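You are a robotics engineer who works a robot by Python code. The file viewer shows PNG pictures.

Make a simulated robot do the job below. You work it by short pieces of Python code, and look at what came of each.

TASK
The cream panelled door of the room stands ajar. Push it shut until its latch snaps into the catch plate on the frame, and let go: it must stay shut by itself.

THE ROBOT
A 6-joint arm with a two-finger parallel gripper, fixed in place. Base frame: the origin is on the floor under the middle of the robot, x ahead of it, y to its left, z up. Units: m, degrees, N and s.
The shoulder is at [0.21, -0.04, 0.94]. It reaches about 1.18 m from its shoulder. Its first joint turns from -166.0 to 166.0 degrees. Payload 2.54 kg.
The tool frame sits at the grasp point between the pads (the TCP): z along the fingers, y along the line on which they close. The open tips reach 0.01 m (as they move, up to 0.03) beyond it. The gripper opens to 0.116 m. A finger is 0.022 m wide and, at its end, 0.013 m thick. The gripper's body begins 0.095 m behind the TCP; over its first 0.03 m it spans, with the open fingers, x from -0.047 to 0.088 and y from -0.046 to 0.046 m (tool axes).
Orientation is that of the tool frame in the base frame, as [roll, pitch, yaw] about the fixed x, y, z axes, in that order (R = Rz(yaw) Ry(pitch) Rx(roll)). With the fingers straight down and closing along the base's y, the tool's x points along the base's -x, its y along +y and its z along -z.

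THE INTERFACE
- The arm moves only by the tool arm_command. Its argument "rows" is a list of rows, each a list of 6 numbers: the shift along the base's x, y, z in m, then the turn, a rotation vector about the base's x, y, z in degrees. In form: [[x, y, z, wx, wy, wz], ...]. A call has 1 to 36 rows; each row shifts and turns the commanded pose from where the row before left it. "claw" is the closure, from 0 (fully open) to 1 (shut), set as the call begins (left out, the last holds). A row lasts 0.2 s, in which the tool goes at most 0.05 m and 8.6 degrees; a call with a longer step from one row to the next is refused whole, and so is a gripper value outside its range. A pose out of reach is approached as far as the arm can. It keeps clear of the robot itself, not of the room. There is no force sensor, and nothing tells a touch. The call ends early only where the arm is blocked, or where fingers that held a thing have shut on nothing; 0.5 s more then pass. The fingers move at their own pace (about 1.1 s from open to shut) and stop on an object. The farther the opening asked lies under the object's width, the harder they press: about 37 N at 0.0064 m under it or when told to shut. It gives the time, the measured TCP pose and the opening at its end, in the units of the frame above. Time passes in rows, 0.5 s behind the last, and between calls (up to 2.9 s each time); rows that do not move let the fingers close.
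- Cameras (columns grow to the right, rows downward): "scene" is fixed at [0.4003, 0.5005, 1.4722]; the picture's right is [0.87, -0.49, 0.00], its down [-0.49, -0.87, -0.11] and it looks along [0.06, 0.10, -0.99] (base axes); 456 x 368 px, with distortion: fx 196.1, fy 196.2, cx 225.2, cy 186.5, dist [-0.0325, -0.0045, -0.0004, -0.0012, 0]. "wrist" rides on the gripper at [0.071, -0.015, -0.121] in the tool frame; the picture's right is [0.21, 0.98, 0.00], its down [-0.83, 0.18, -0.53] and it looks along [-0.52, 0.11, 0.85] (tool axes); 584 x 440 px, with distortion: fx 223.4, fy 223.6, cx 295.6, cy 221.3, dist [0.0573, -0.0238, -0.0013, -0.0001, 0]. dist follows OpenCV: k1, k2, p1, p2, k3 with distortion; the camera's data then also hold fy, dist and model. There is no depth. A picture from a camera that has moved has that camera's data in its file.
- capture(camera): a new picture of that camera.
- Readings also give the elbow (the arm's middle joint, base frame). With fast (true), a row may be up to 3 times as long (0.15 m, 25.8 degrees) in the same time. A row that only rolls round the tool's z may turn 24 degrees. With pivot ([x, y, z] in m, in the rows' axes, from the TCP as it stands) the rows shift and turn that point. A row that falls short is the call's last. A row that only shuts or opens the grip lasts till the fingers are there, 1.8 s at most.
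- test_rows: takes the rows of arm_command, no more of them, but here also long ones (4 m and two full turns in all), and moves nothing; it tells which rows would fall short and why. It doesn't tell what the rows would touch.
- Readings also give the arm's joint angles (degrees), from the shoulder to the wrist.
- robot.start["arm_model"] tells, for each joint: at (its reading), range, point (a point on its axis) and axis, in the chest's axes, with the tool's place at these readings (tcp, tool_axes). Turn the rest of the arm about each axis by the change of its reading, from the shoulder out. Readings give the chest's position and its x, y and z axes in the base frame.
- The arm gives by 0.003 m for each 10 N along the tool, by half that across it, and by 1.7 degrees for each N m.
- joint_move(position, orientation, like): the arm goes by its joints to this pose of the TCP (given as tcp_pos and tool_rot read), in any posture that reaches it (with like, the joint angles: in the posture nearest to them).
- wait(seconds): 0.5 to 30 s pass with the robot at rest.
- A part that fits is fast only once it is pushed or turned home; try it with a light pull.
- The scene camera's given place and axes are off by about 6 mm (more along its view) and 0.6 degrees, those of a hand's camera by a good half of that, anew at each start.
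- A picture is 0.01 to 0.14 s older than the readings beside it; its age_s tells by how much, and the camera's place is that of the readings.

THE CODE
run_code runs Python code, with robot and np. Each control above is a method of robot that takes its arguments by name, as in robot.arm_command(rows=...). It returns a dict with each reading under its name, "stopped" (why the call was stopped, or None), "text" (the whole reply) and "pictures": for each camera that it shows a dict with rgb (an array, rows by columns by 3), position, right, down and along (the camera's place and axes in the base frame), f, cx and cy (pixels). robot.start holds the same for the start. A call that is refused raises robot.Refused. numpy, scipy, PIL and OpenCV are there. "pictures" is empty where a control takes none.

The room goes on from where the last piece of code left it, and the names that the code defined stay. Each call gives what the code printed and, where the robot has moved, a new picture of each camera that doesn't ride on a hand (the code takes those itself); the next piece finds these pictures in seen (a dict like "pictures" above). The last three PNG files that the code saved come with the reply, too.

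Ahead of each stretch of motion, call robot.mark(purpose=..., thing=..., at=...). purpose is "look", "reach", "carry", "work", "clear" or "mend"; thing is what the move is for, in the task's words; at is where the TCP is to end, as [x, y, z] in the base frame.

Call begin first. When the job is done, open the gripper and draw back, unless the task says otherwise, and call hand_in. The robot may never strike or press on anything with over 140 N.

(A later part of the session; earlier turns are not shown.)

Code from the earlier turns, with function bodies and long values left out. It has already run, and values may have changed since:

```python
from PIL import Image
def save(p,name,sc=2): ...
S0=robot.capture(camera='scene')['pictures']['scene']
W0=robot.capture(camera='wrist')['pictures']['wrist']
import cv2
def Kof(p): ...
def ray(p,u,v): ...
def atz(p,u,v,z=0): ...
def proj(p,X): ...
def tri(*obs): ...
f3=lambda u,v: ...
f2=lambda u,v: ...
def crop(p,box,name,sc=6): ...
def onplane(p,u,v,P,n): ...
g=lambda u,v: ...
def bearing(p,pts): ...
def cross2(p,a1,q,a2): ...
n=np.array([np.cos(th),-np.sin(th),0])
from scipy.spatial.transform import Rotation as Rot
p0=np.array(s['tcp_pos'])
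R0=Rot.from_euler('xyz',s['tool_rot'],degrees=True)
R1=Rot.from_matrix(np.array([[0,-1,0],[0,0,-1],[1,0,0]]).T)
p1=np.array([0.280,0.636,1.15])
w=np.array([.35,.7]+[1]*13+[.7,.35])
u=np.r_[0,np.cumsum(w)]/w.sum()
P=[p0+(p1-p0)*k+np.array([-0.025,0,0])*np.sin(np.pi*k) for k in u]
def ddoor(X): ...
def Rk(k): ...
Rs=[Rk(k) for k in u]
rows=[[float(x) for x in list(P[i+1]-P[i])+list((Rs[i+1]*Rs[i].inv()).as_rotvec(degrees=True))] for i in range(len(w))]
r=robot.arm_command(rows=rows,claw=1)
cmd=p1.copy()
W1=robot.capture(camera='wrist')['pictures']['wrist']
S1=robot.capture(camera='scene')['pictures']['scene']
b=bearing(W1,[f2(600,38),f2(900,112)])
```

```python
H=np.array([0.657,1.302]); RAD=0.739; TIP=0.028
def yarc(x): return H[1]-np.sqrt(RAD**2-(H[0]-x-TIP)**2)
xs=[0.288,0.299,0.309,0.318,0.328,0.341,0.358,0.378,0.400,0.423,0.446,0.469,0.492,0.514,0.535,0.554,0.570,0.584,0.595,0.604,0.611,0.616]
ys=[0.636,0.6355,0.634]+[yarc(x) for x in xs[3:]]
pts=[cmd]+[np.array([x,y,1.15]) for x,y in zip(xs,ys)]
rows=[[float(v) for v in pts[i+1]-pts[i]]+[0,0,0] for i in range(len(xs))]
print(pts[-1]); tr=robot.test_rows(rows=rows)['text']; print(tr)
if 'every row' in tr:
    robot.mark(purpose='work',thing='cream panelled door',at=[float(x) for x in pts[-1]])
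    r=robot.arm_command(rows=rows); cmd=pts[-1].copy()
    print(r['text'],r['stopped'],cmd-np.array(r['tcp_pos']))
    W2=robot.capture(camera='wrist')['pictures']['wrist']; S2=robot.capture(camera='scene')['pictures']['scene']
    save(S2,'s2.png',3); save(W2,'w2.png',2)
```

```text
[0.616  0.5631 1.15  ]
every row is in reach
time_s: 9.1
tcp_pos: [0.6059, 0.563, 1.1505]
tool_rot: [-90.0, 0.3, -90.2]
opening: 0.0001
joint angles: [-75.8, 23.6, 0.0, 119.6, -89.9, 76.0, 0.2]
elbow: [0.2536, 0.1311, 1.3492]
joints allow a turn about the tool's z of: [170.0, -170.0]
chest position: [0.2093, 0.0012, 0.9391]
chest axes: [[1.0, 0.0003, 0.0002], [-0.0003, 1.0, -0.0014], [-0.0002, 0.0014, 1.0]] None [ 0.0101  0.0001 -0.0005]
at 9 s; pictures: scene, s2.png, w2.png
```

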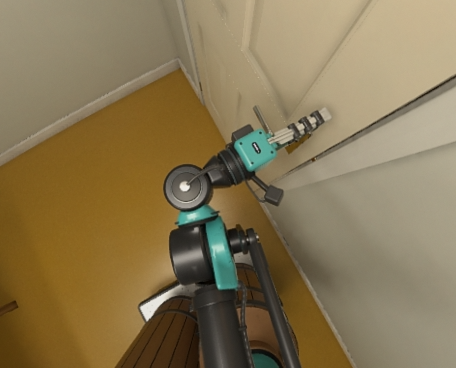

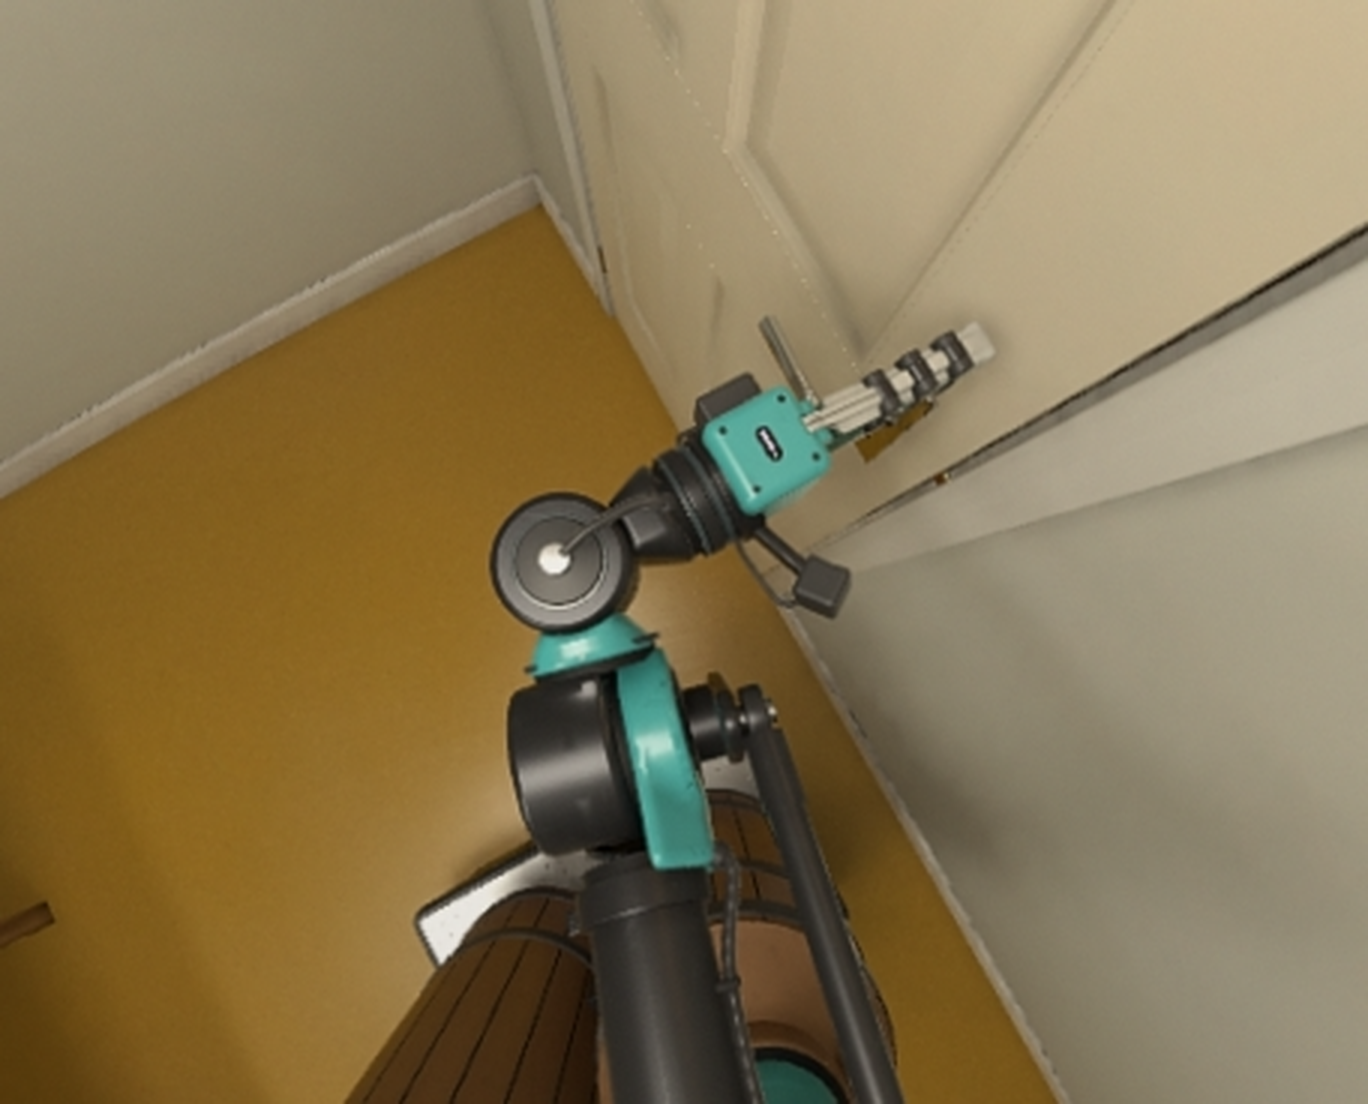

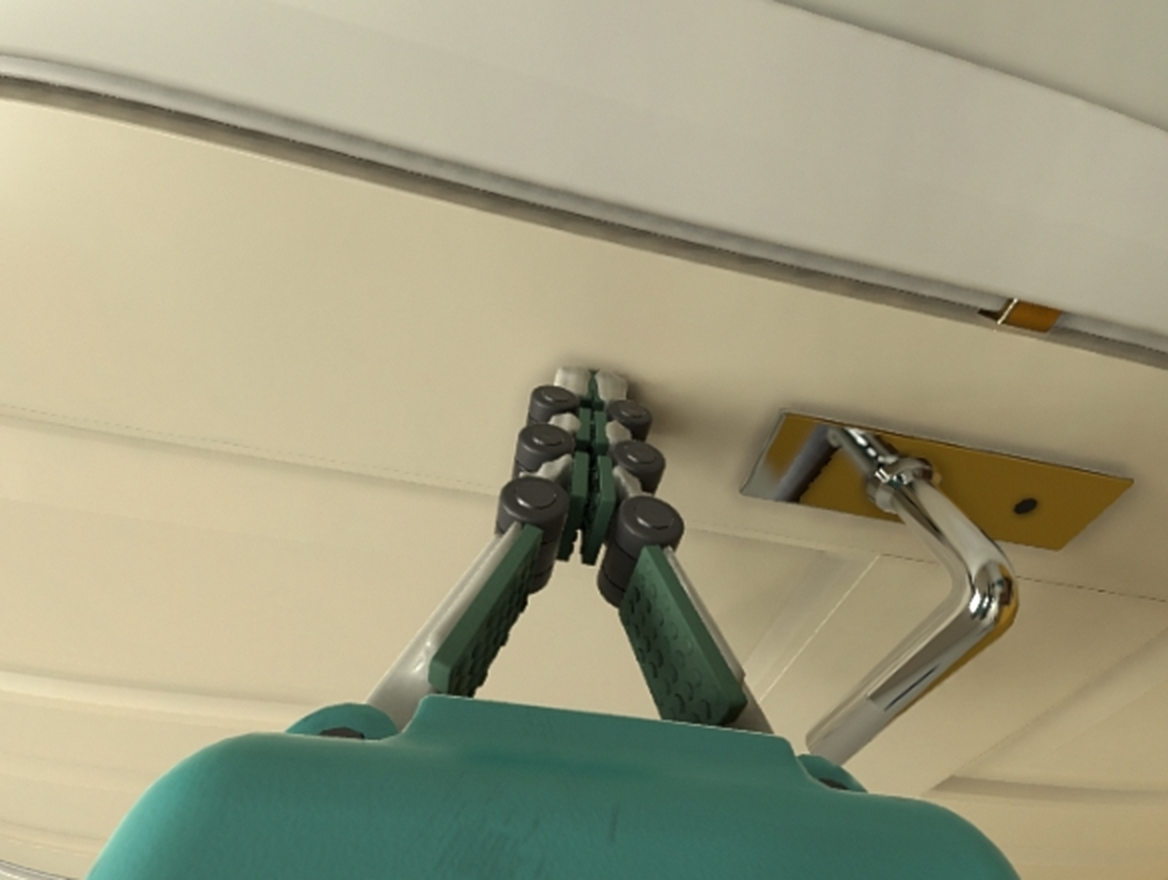

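```python
crop(W2,(470,130,560,190),'c1.png',12)
crop(S2,(285,135,345,185),'c2.png',16)
b=bearing(W2,[f2(776,2),f2(1000,72)]);print('casing outer',b,cross2(W2,np.mean(b),W0,1.55))
bi=bearing(W2,[f2(400,168),f2(700,231)]);print('casing inner',bi)
g1=lambda u,v:(200+(u+.5)/6-.5,(v+.5)/6-.5)
b1=bearing(W1,[g1(0,3),g1(1190,342)]);print(b1,cross2(W2,np.mean(bi),W1,np.mean(b1)))
b1=bearing(W1,[g1(900,0),g1(1195,92)]);print(b1,cross2(W0,1.55,W1,np.mean(b1)))
print(W2['position'])
for q in [(1014,299),(1062,311),(1047,332),(999,322),(980,312)]: print(onplane(W2,*f2(*q),[0.648,0,0],np.array([1,0,0])))
for q in [(1003,275),(1055,279),(1028,302),(988,294)]: print(onplane(W1,*f2(*q),np.array([0.3246,0.5838,0])+0.014*n,n))
```

```text
casing outer [np.float64(-14.730935127428094), np.float64(-14.694440655221294)] [0.6607 0.4465]
casing inner [np.float64(5.335676727259025), np.float64(4.159955207710928)]
[np.float64(-7.457840396029313), np.float64(-7.454365485571092)] [0.6211 0.5041]
[np.float64(-13.123369523007685), np.float64(-13.047919633823481)] [0.6664 0.4467]
[0.4845 0.4928 1.1681]
[0.648  0.5035 1.0136]
[0.648  0.5037 0.9941]
[0.648  0.5114 0.9938]
[0.648  0.5117 1.0132]
[0.648  0.5099 1.0221]
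[0.334  0.5706 1.0128]
[0.3328 0.568  0.9947]
[0.3371 0.5775 0.9941]
[0.3373 0.5779 1.0106]
at 9 s; pictures: c1.png, c2.png
```

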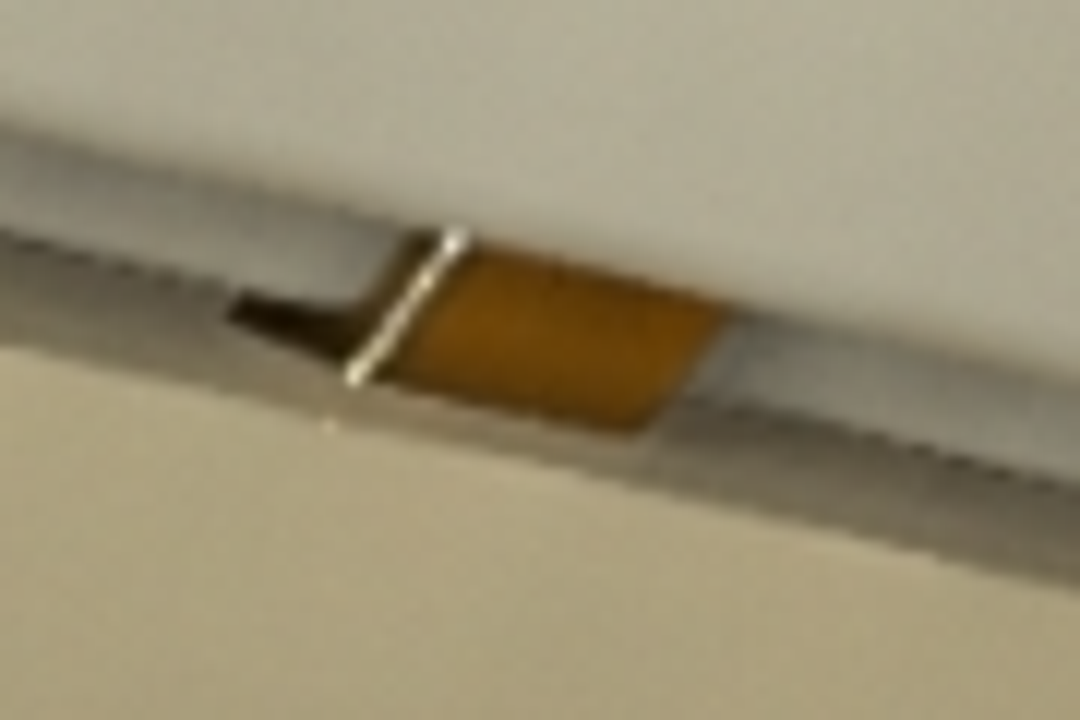

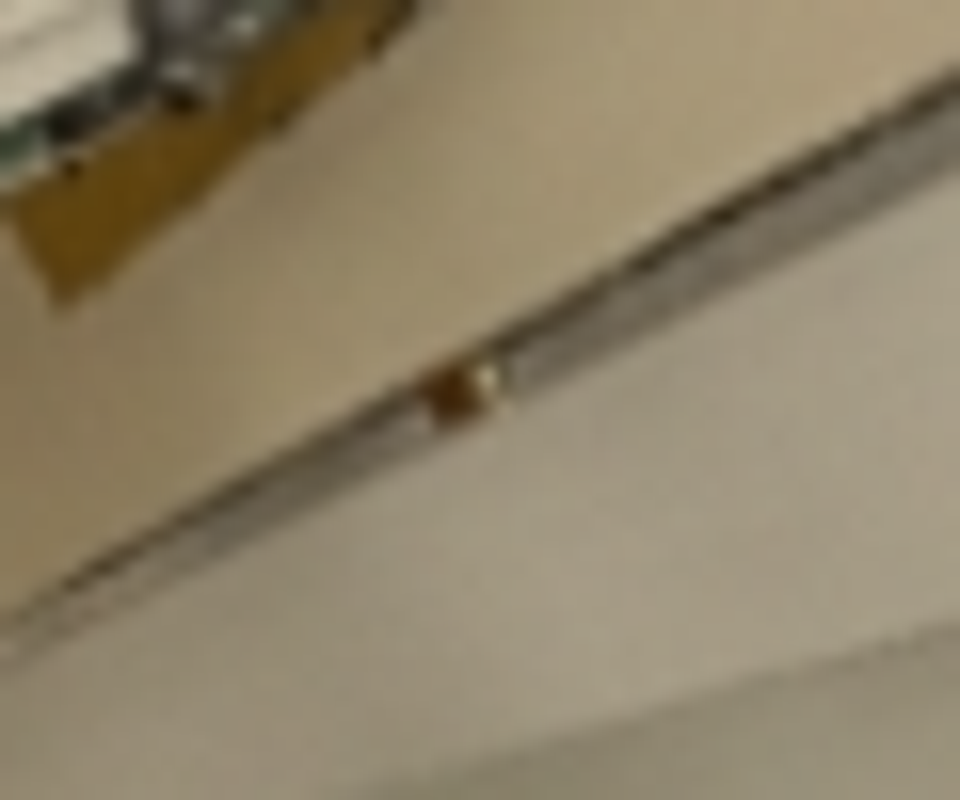

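```python
def press(steps):
    global cmd,r
    robot.mark(purpose='work',thing='cream panelled door',at=[float(cmd[0]+sum(steps)),float(cmd[1]),float(cmd[2])])
    r=robot.arm_command(rows=[[d,0,0,0,0,0] for d in steps]); cmd[0]+=sum(steps)
    print(r['text'],r['stopped'],'give',cmd-np.array(r['tcp_pos']))
press([0.0035]*4)
W3=robot.capture(camera='wrist')['pictures']['wrist']; S3=robot.capture(camera='scene')['pictures']['scene']
save(W3,'w3.png',2); crop(W3,(470,130,560,190),'c1.png',12); crop(S3,(285,135,345,185),'c2.png',16)
```

```text
time_s: 10.5
tcp_pos: [0.6249, 0.5643, 1.1516]
tool_rot: [-90.1, 0.2, -90.1]
opening: 0.0001
joint angles: [-74.3, 24.0, 0.0, 119.4, -89.9, 74.3, 0.2]
elbow: [0.2604, 0.133, 1.3512]
joints allow a turn about the tool's z of: [170.0, -170.0]
chest position: [0.211, 0.0014, 0.9394]
chest axes: [[1.0, -0.0002, -0.0001], [0.0002, 1.0, -0.0013], [0.0001, 0.0013, 1.0]] None give [ 0.0051 -0.0012 -0.0016]
at 10 s; pictures: scene, w3.png, c1.png, c2.png
```

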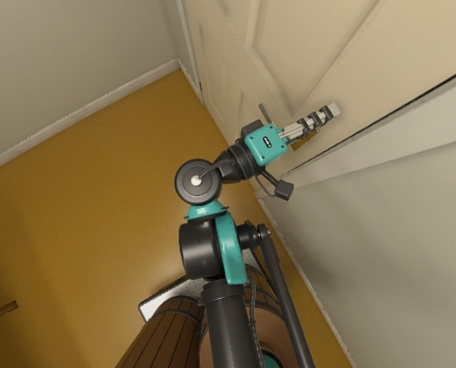

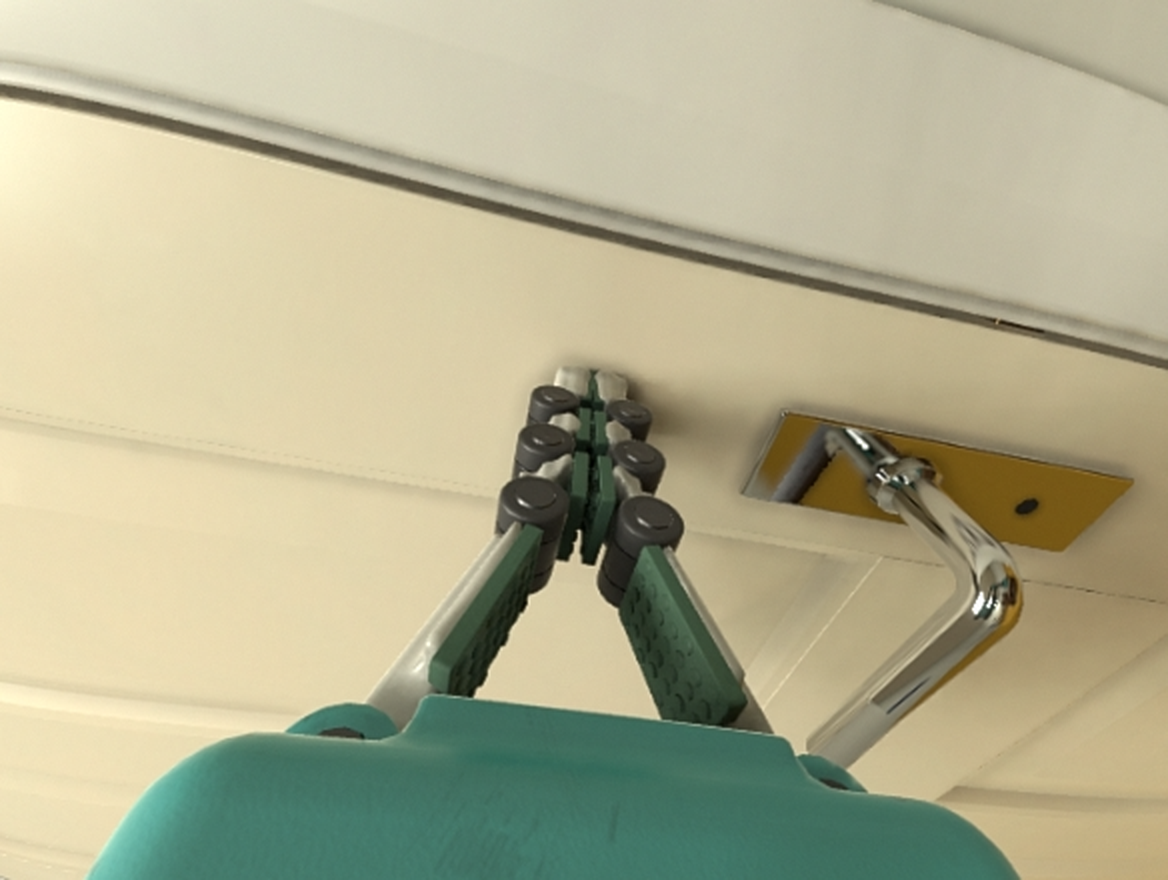

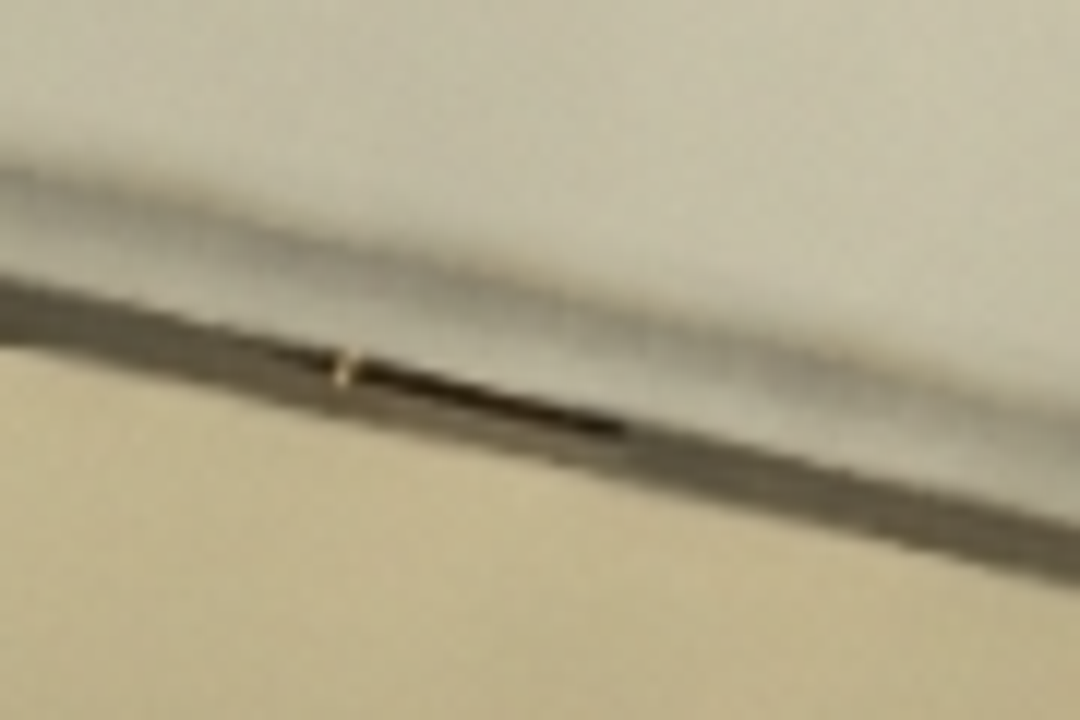

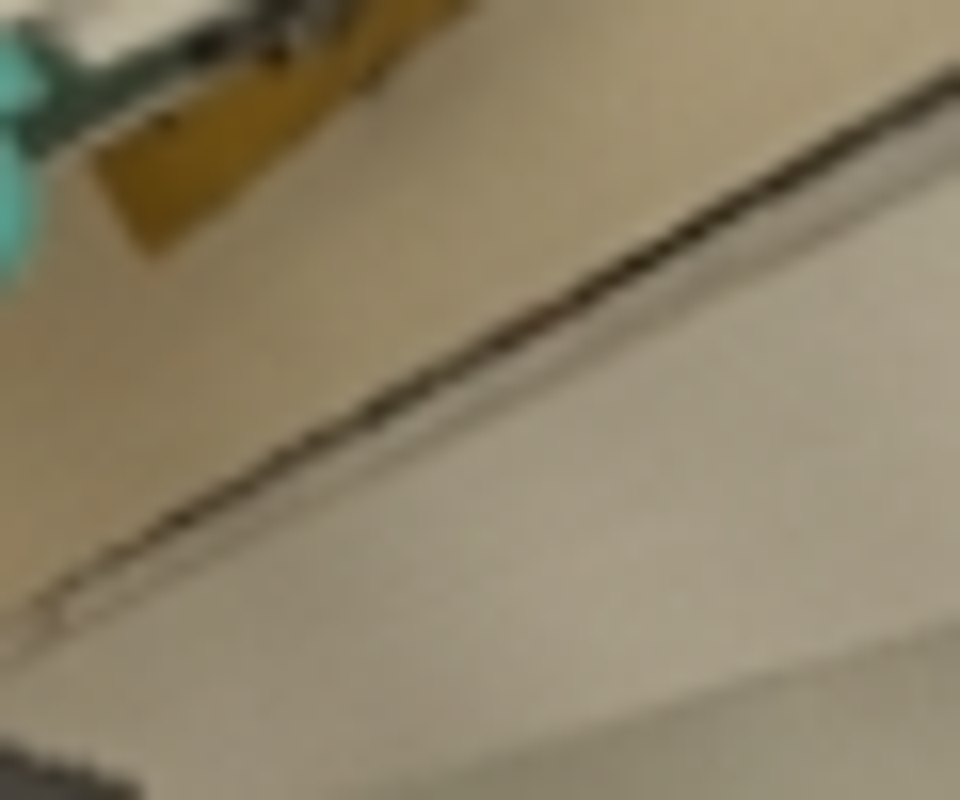

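```python
press([0.004,0.004,0.004,0.003,0.003])
W4=robot.capture(camera='wrist')['pictures']['wrist']; S4=robot.capture(camera='scene')['pictures']['scene']
save(W4,'w4.png',2); crop(W4,(470,130,560,190),'c1.png',12); crop(S4,(285,135,345,185),'c2.png',16)
```

```text
time_s: 11.7
tcp_pos: [0.625, 0.5643, 1.1517]
tool_rot: [-90.1, 0.2, -90.1]
opening: 0.0001
joint angles: [-74.1, 24.1, 0.0, 119.4, -89.8, 74.1, 0.2]
elbow: [0.2606, 0.1356, 1.3473]
joints allow a turn about the tool's z of: [170.0, -170.0]
chest position: [0.2089, 0.0012, 0.9389]
chest axes: [[1.0, 0.0003, 0.0014], [-0.0003, 1.0, -0.001], [-0.0014, 0.001, 1.0]] None give [ 0.023  -0.0012 -0.0017]
at 12 s; pictures: scene, w4.png, c1.png, c2.png
```

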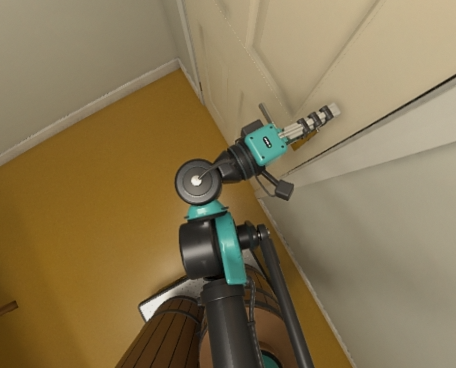

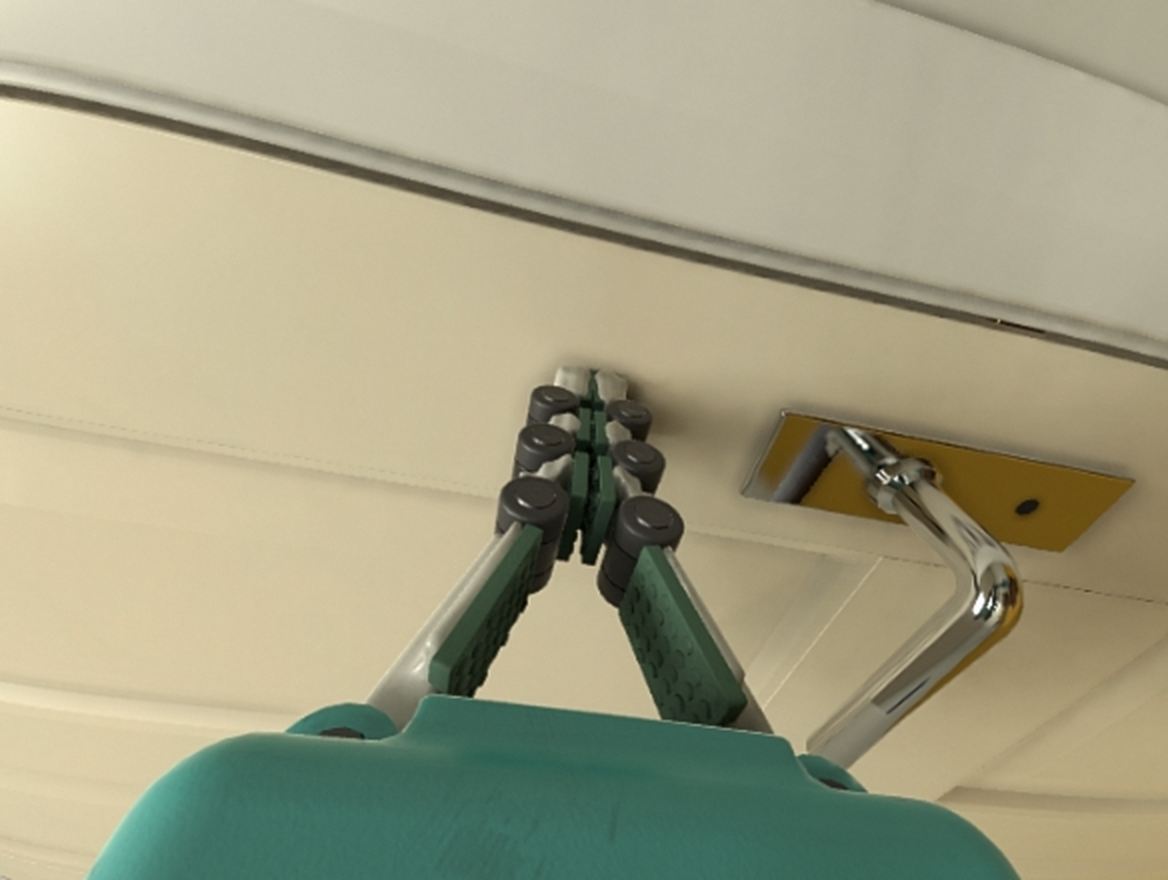

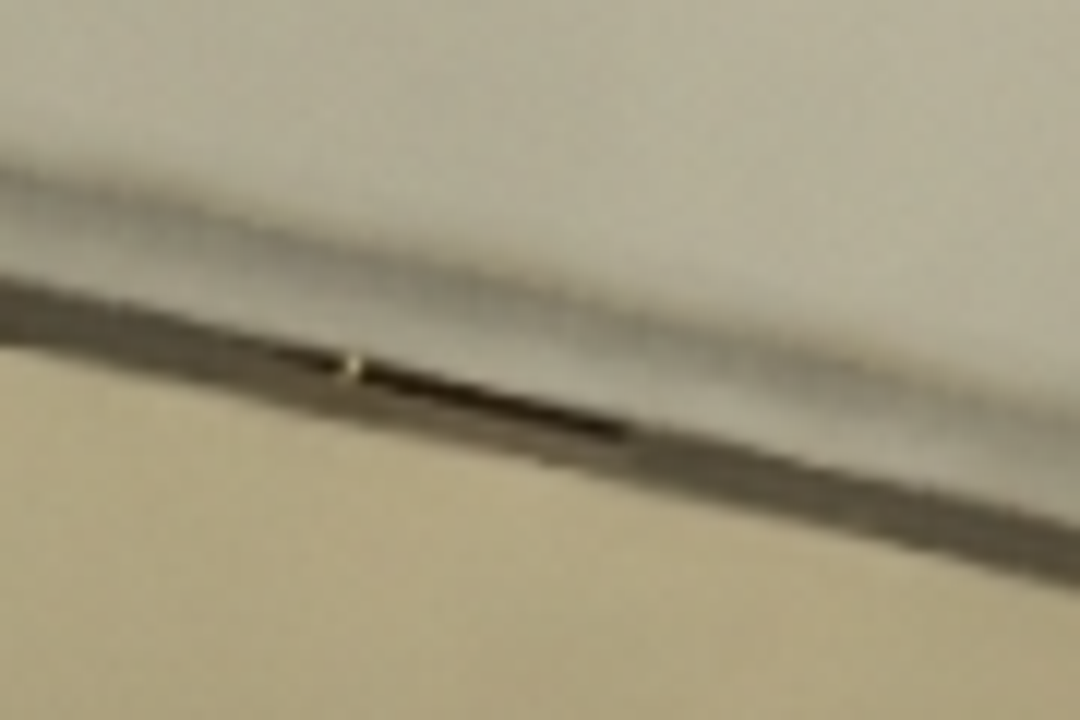

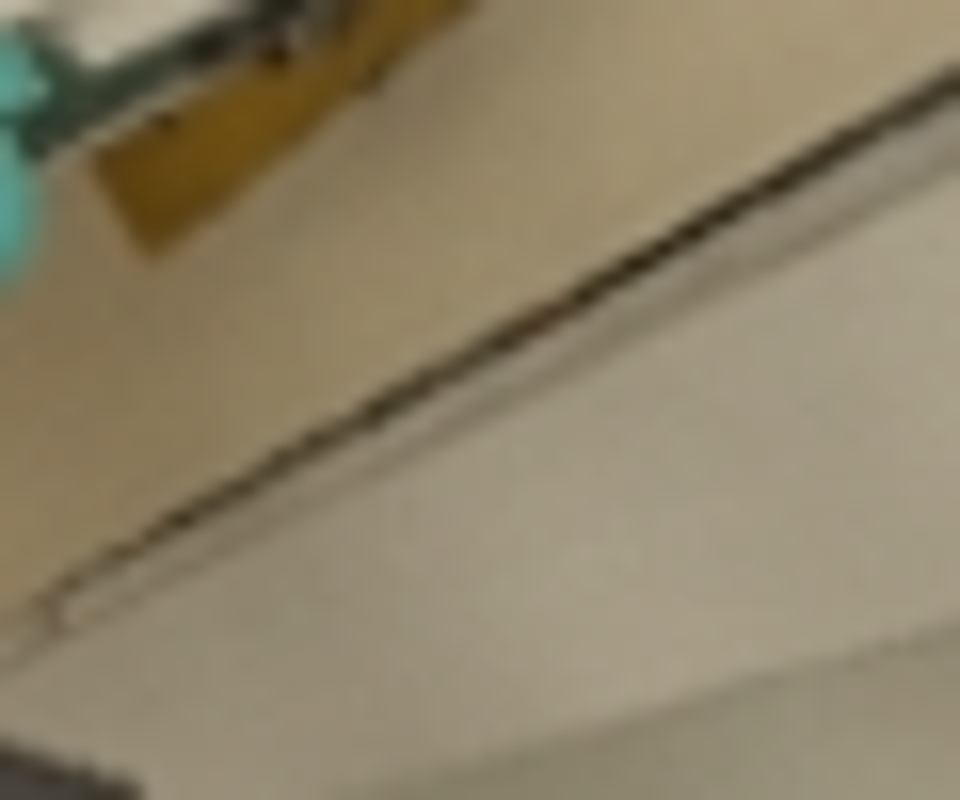

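```python
from scipy.ndimage import map_coordinates
import matplotlib; matplotlib.use('Agg')
```

```text
Traceback (most recent call last):
  File "code12", line 3, in <module>
    import matplotlib; matplotlib.use('Agg')
    ^^^^^^^^^^^^^^^^^
ModuleNotFoundError: No module named 'matplotlib'
at 12 s; pictures: none, as the robot has not moved
```

```python
from scipy.ndimage import map_coordinates
def prof(p,a0,a1,els,N=500):
    A=np.linspace(a0,a1,N); out=[]
    for e in els:
        D=np.c_[np.cos(np.radians(A)),np.sin(np.radians(A)),np.full(N,np.tan(np.radians(e)))]
        uv=proj(p,p['position']+D)
        out.append(np.stack([map_coordinates(np.asarray(p['rgb'])[...,c].astype(float),[uv[:,1],uv[:,0]],order=1) for c in range(3)],-1))
    return A,np.array(out)
from scipy.signal import find_peaks
ims=[]
for nm,p,a0,a1 in [('W1',W1,-15,0),('W2',W2,0,12),('W4',W4,0,12)]:
    A,o=prof(p,a0,a1,np.linspace(-8,8,60)); ims.append(np.repeat(o,2,0))
    m=o.mean((0,2)); d=np.gradient(cv2.GaussianBlur(m[None],(0,0),3)[0]); pk,_=find_peaks(abs(d),height=0.3,prominence=0.2)
    print(nm,p['position'],[(round(float(A[i]),2),round(float(d[i]),1)) for i in pk])
Image.fromarray(np.vstack(ims).astype(np.uint8)).resize((1000,720)).save('c1.png')
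```

```text
W1 [0.1592 0.5646 1.167 ] [(-13.02, 1.8), (-12.54, 1.7), (-12.02, 1.7), (-11.0, 1.7), (-7.39, -5.7), (-7.06, 2.3), (-6.49, -3.5), (-5.77, 0.9), (-4.48, -4.1)]
W2 [0.4845 0.4928 1.1681] [(3.41, -2.3), (4.4, 0.8), (5.31, -4.2), (6.08, 1.0), (7.36, 3.4)]
W4 [0.5038 0.4941 1.1676] [(4.45, -2.3), (5.36, 1.3), (6.49, -5.1), (7.7, 4.8)]
at 12 s; pictures: c1.png
```

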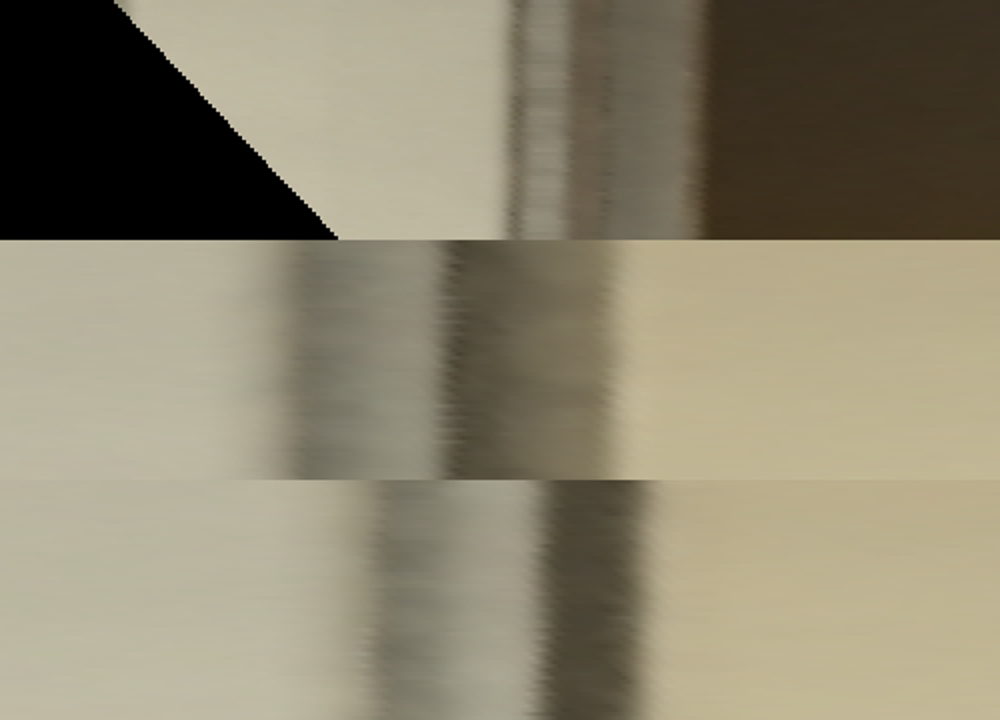

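```python
steps=[0.008,0.011,0.012,0.014,0.014]
robot.mark(purpose='clear',thing='cream panelled door',at=[float(cmd[0]-sum(steps)),float(cmd[1]),float(cmd[2])])
r=robot.arm_command(rows=[[-d,0,0,0,0,0] for d in steps]); cmd[0]-=sum(steps)
print(r['text'],r['stopped'],'give',cmd-np.array(r['tcp_pos']))
W5=robot.capture(camera='wrist')['pictures']['wrist']; S5=robot.capture(camera='scene')['pictures']['scene']
def shift(a,b,box):
    x0,y0,x1,y1=box
    A,B=[cv2.cvtColor(np.asarray(p['rgb']).astype(np.uint8),cv2.COLOR_RGB2GRAY)[y0:y1,x0:x1].astype(np.float32) for p in(a,b)]
    c,M=cv2.findTransformECC(A,B,np.eye(2,3,dtype=np.float32),cv2.MOTION_TRANSLATION,(3,200,1e-6),None,3); return round(c,3),M[:,2]
for nm,q in [('19 mm open',S2),('released',S5)]: print(nm,shift(S4,q,(228,10,285,85)))
save(W5,'w5.png',2); crop(W5,(440,120,530,180),'c1.png',12); save(S5,'s5.png',3)
```

```text
time_s: 13.1
tcp_pos: [0.5875, 0.5615, 1.1513]
tool_rot: [-90.0, 0.2, -90.1]
opening: 0.0001
joint angles: [-77.6, 22.9, 0.0, 119.9, -90.1, 77.5, 0.2]
elbow: [0.2465, 0.1275, 1.3484]
joints allow a turn about the tool's z of: [170.0, -170.0]
chest position: [0.2105, 0.0013, 0.9394]
chest axes: [[1.0, -0.0001, -0.0006], [0.0001, 1.0, -0.0014], [0.0006, 0.0014, 1.0]] None give [ 0.0015  0.0016 -0.0013]
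19 mm open (0.752, array([-4.0014,  2.5887], dtype=float32))
released (0.988, array([-0.0144,  0.0807], dtype=float32))
at 13 s; pictures: scene, w5.png, c1.png, s5.png
```

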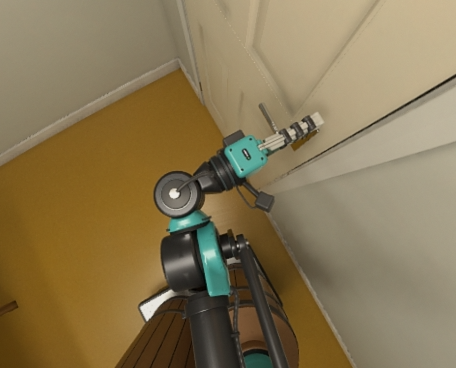

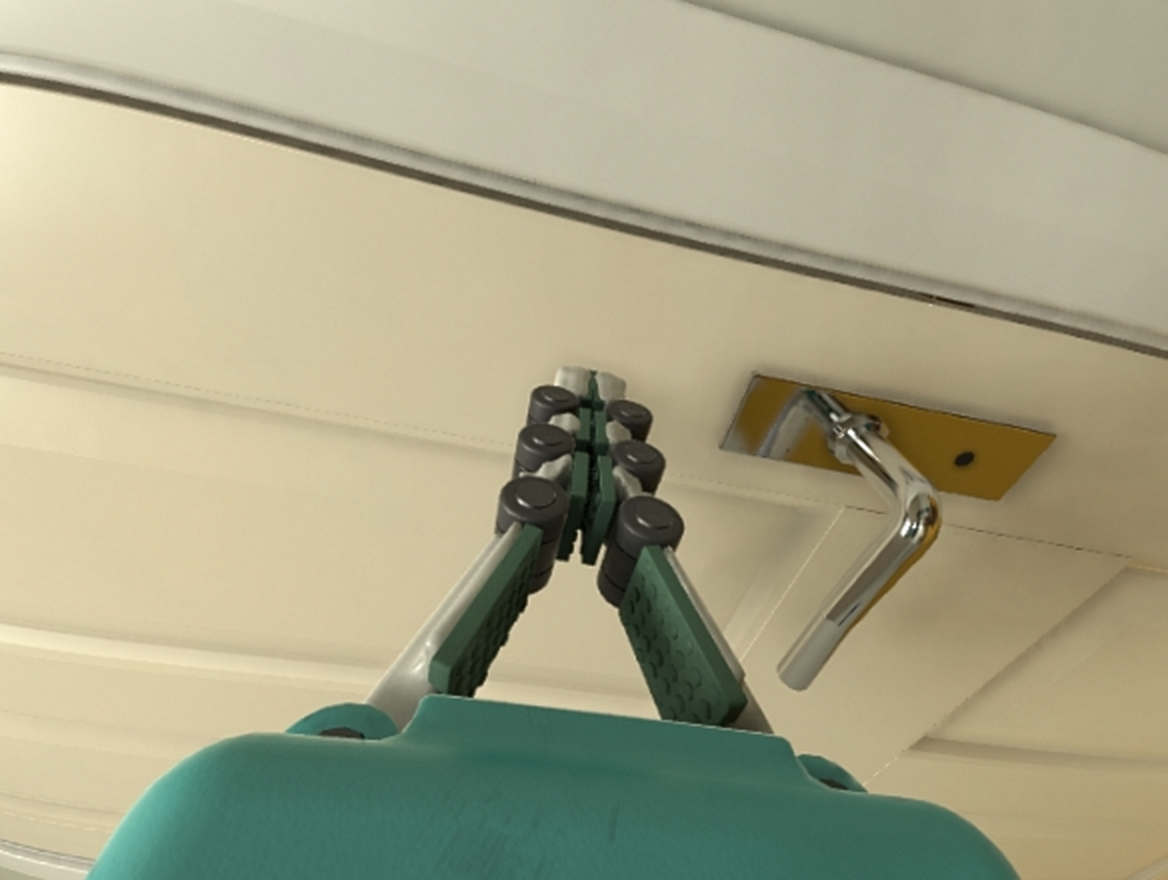

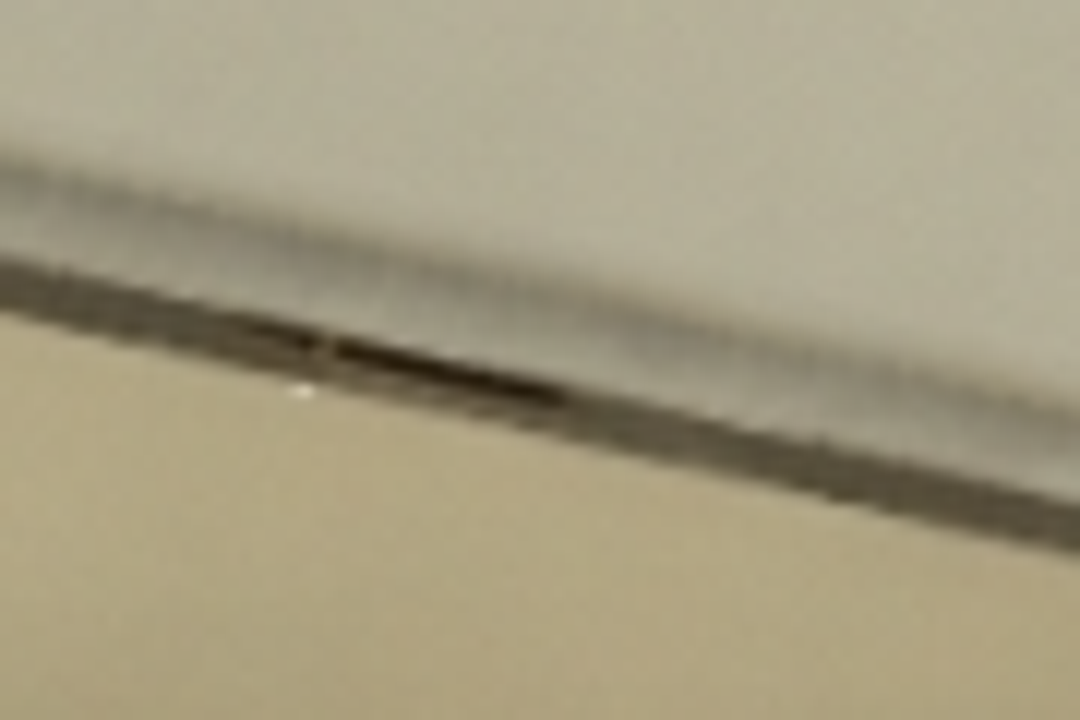

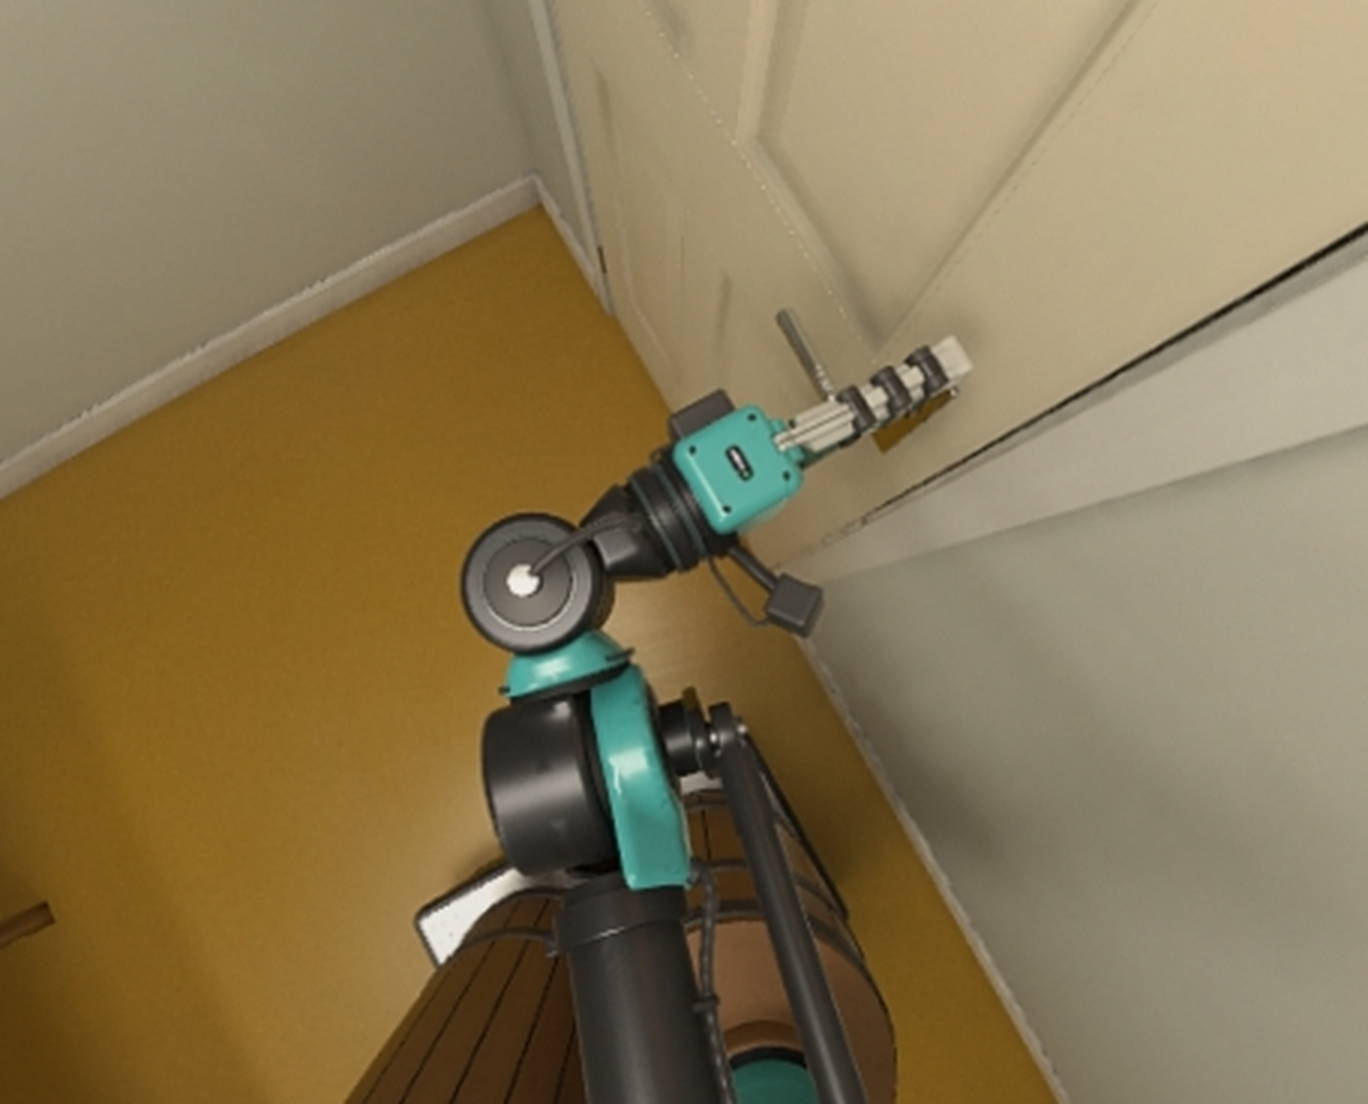

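```python
end=np.array([0.47,0.584,1.15]); w=np.array([.7,1,1,1,1,.7,.35]); w/=w.sum()
robot.mark(purpose='clear',thing='cream panelled door',at=[float(x) for x in end])
r=robot.arm_command(rows=[[float(v) for v in (end-cmd)*k]+[0,0,0] for k in w],claw=0); cmd=end
print(r['text'],r['stopped'])
W6=robot.capture(camera='wrist')['pictures']['wrist']; S6=robot.capture(camera='scene')['pictures']['scene']
print(shift(S4,S6,(228,10,285,85)))
uv=proj(W6,[0.66,0.512,1.005])[0].astype(int)
save(W6,'w6.png',2); crop(W6,(uv[0]-30,uv[1]-20,uv[0]+30,uv[1]+20),'c1.png',16); save(S6,'s6.png',3)
```

```text
time_s: 15.0
tcp_pos: [0.4699, 0.5842, 1.1527]
tool_rot: [-90.0, 0.2, -90.2]
opening: 0.1158
joint angles: [-88.7, 23.7, 0.0, 119.5, -90.0, 88.9, 0.2]
elbow: [0.2157, 0.138, 1.3467]
joints allow a turn about the tool's z of: [170.0, -170.0]
chest position: [0.2104, 0.0014, 0.9394]
chest axes: [[1.0, 0.0, -0.0005], [0.0, 1.0, -0.0014], [0.0005, 0.0014, 1.0]] None
(0.883, array([-0.1646,  0.1707], dtype=float32))
at 15 s; pictures: scene, w6.png, c1.png, s6.png
```

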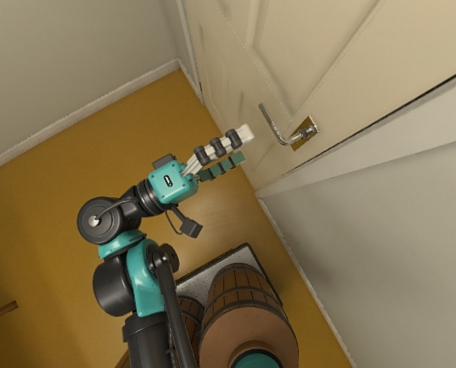

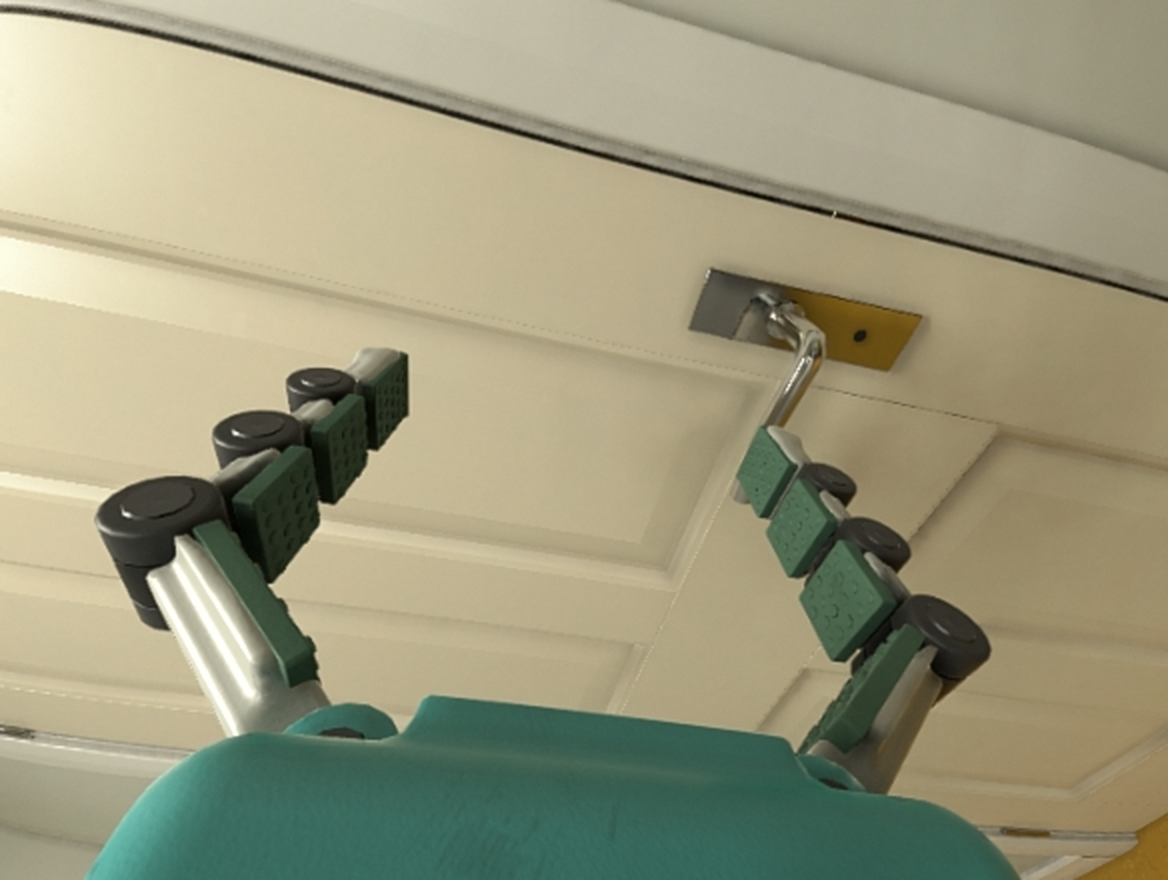

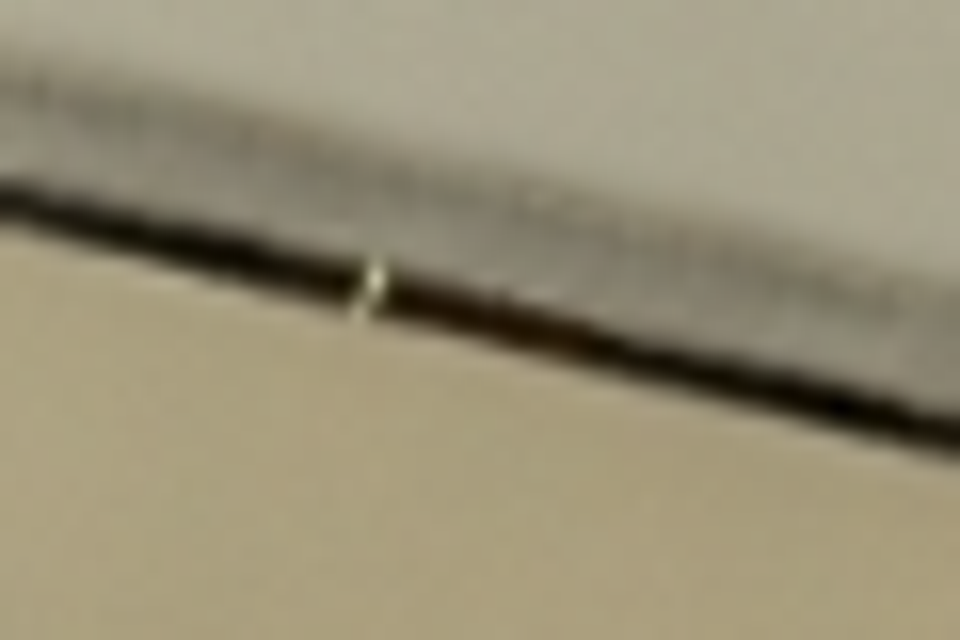

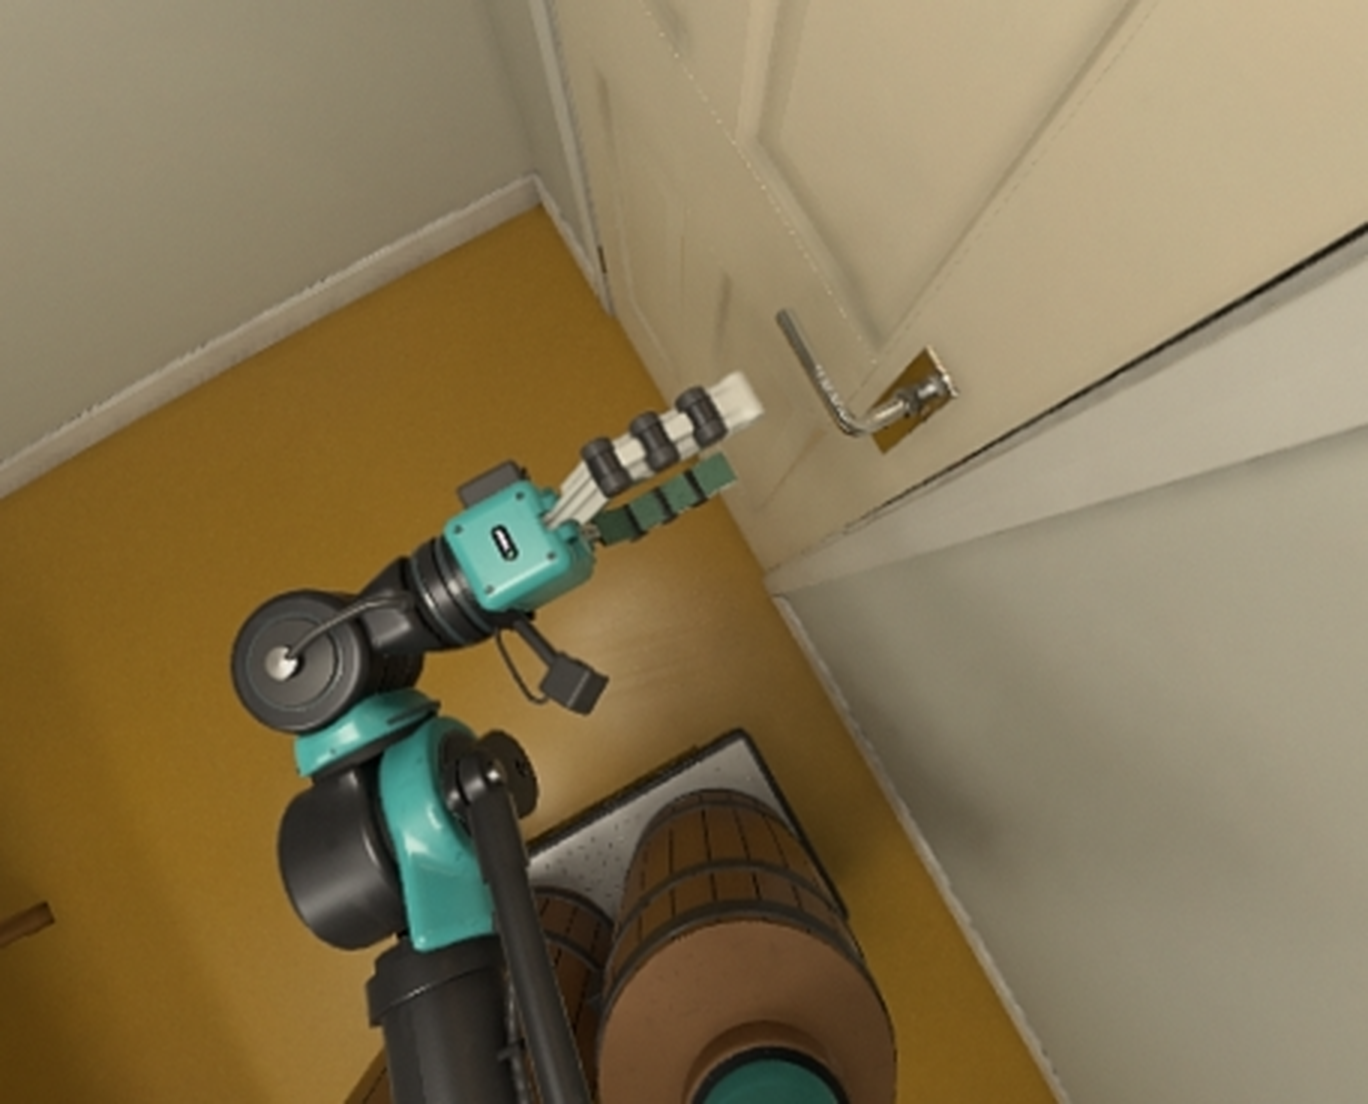

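```python
robot.wait(seconds=2)
S7=robot.capture(camera='scene')['pictures']['scene']; W7=robot.capture(camera='wrist')['pictures']['wrist']
print('panel',shift(S6,S7,(228,10,285,85)),'handle',shift(S6,S7,(275,110,325,155)),'wrist plate',shift(W6,W7,(335,128,470,192)))
print('lever end vs pressed',shift(S4,S7,(256,100,272,116)))
```

```text
panel (0.988, array([0.0291, 0.0491], dtype=float32)) handle (1.0, array([-0.    ,  0.0013], dtype=float32)) wrist plate (0.99, array([0.1296, 0.2253], dtype=float32))
lever end vs pressed (0.822, array([-0.0316,  0.363 ], dtype=float32))
at 17 s; pictures: scene
```

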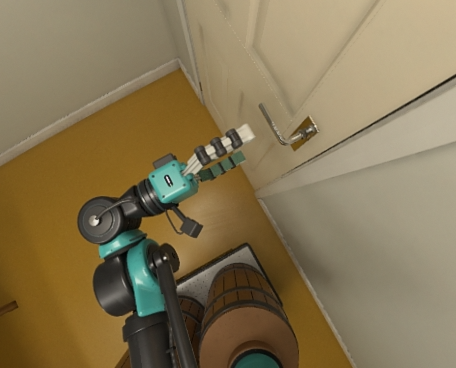

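Request:
hand_in()

```text
Handed in.
```

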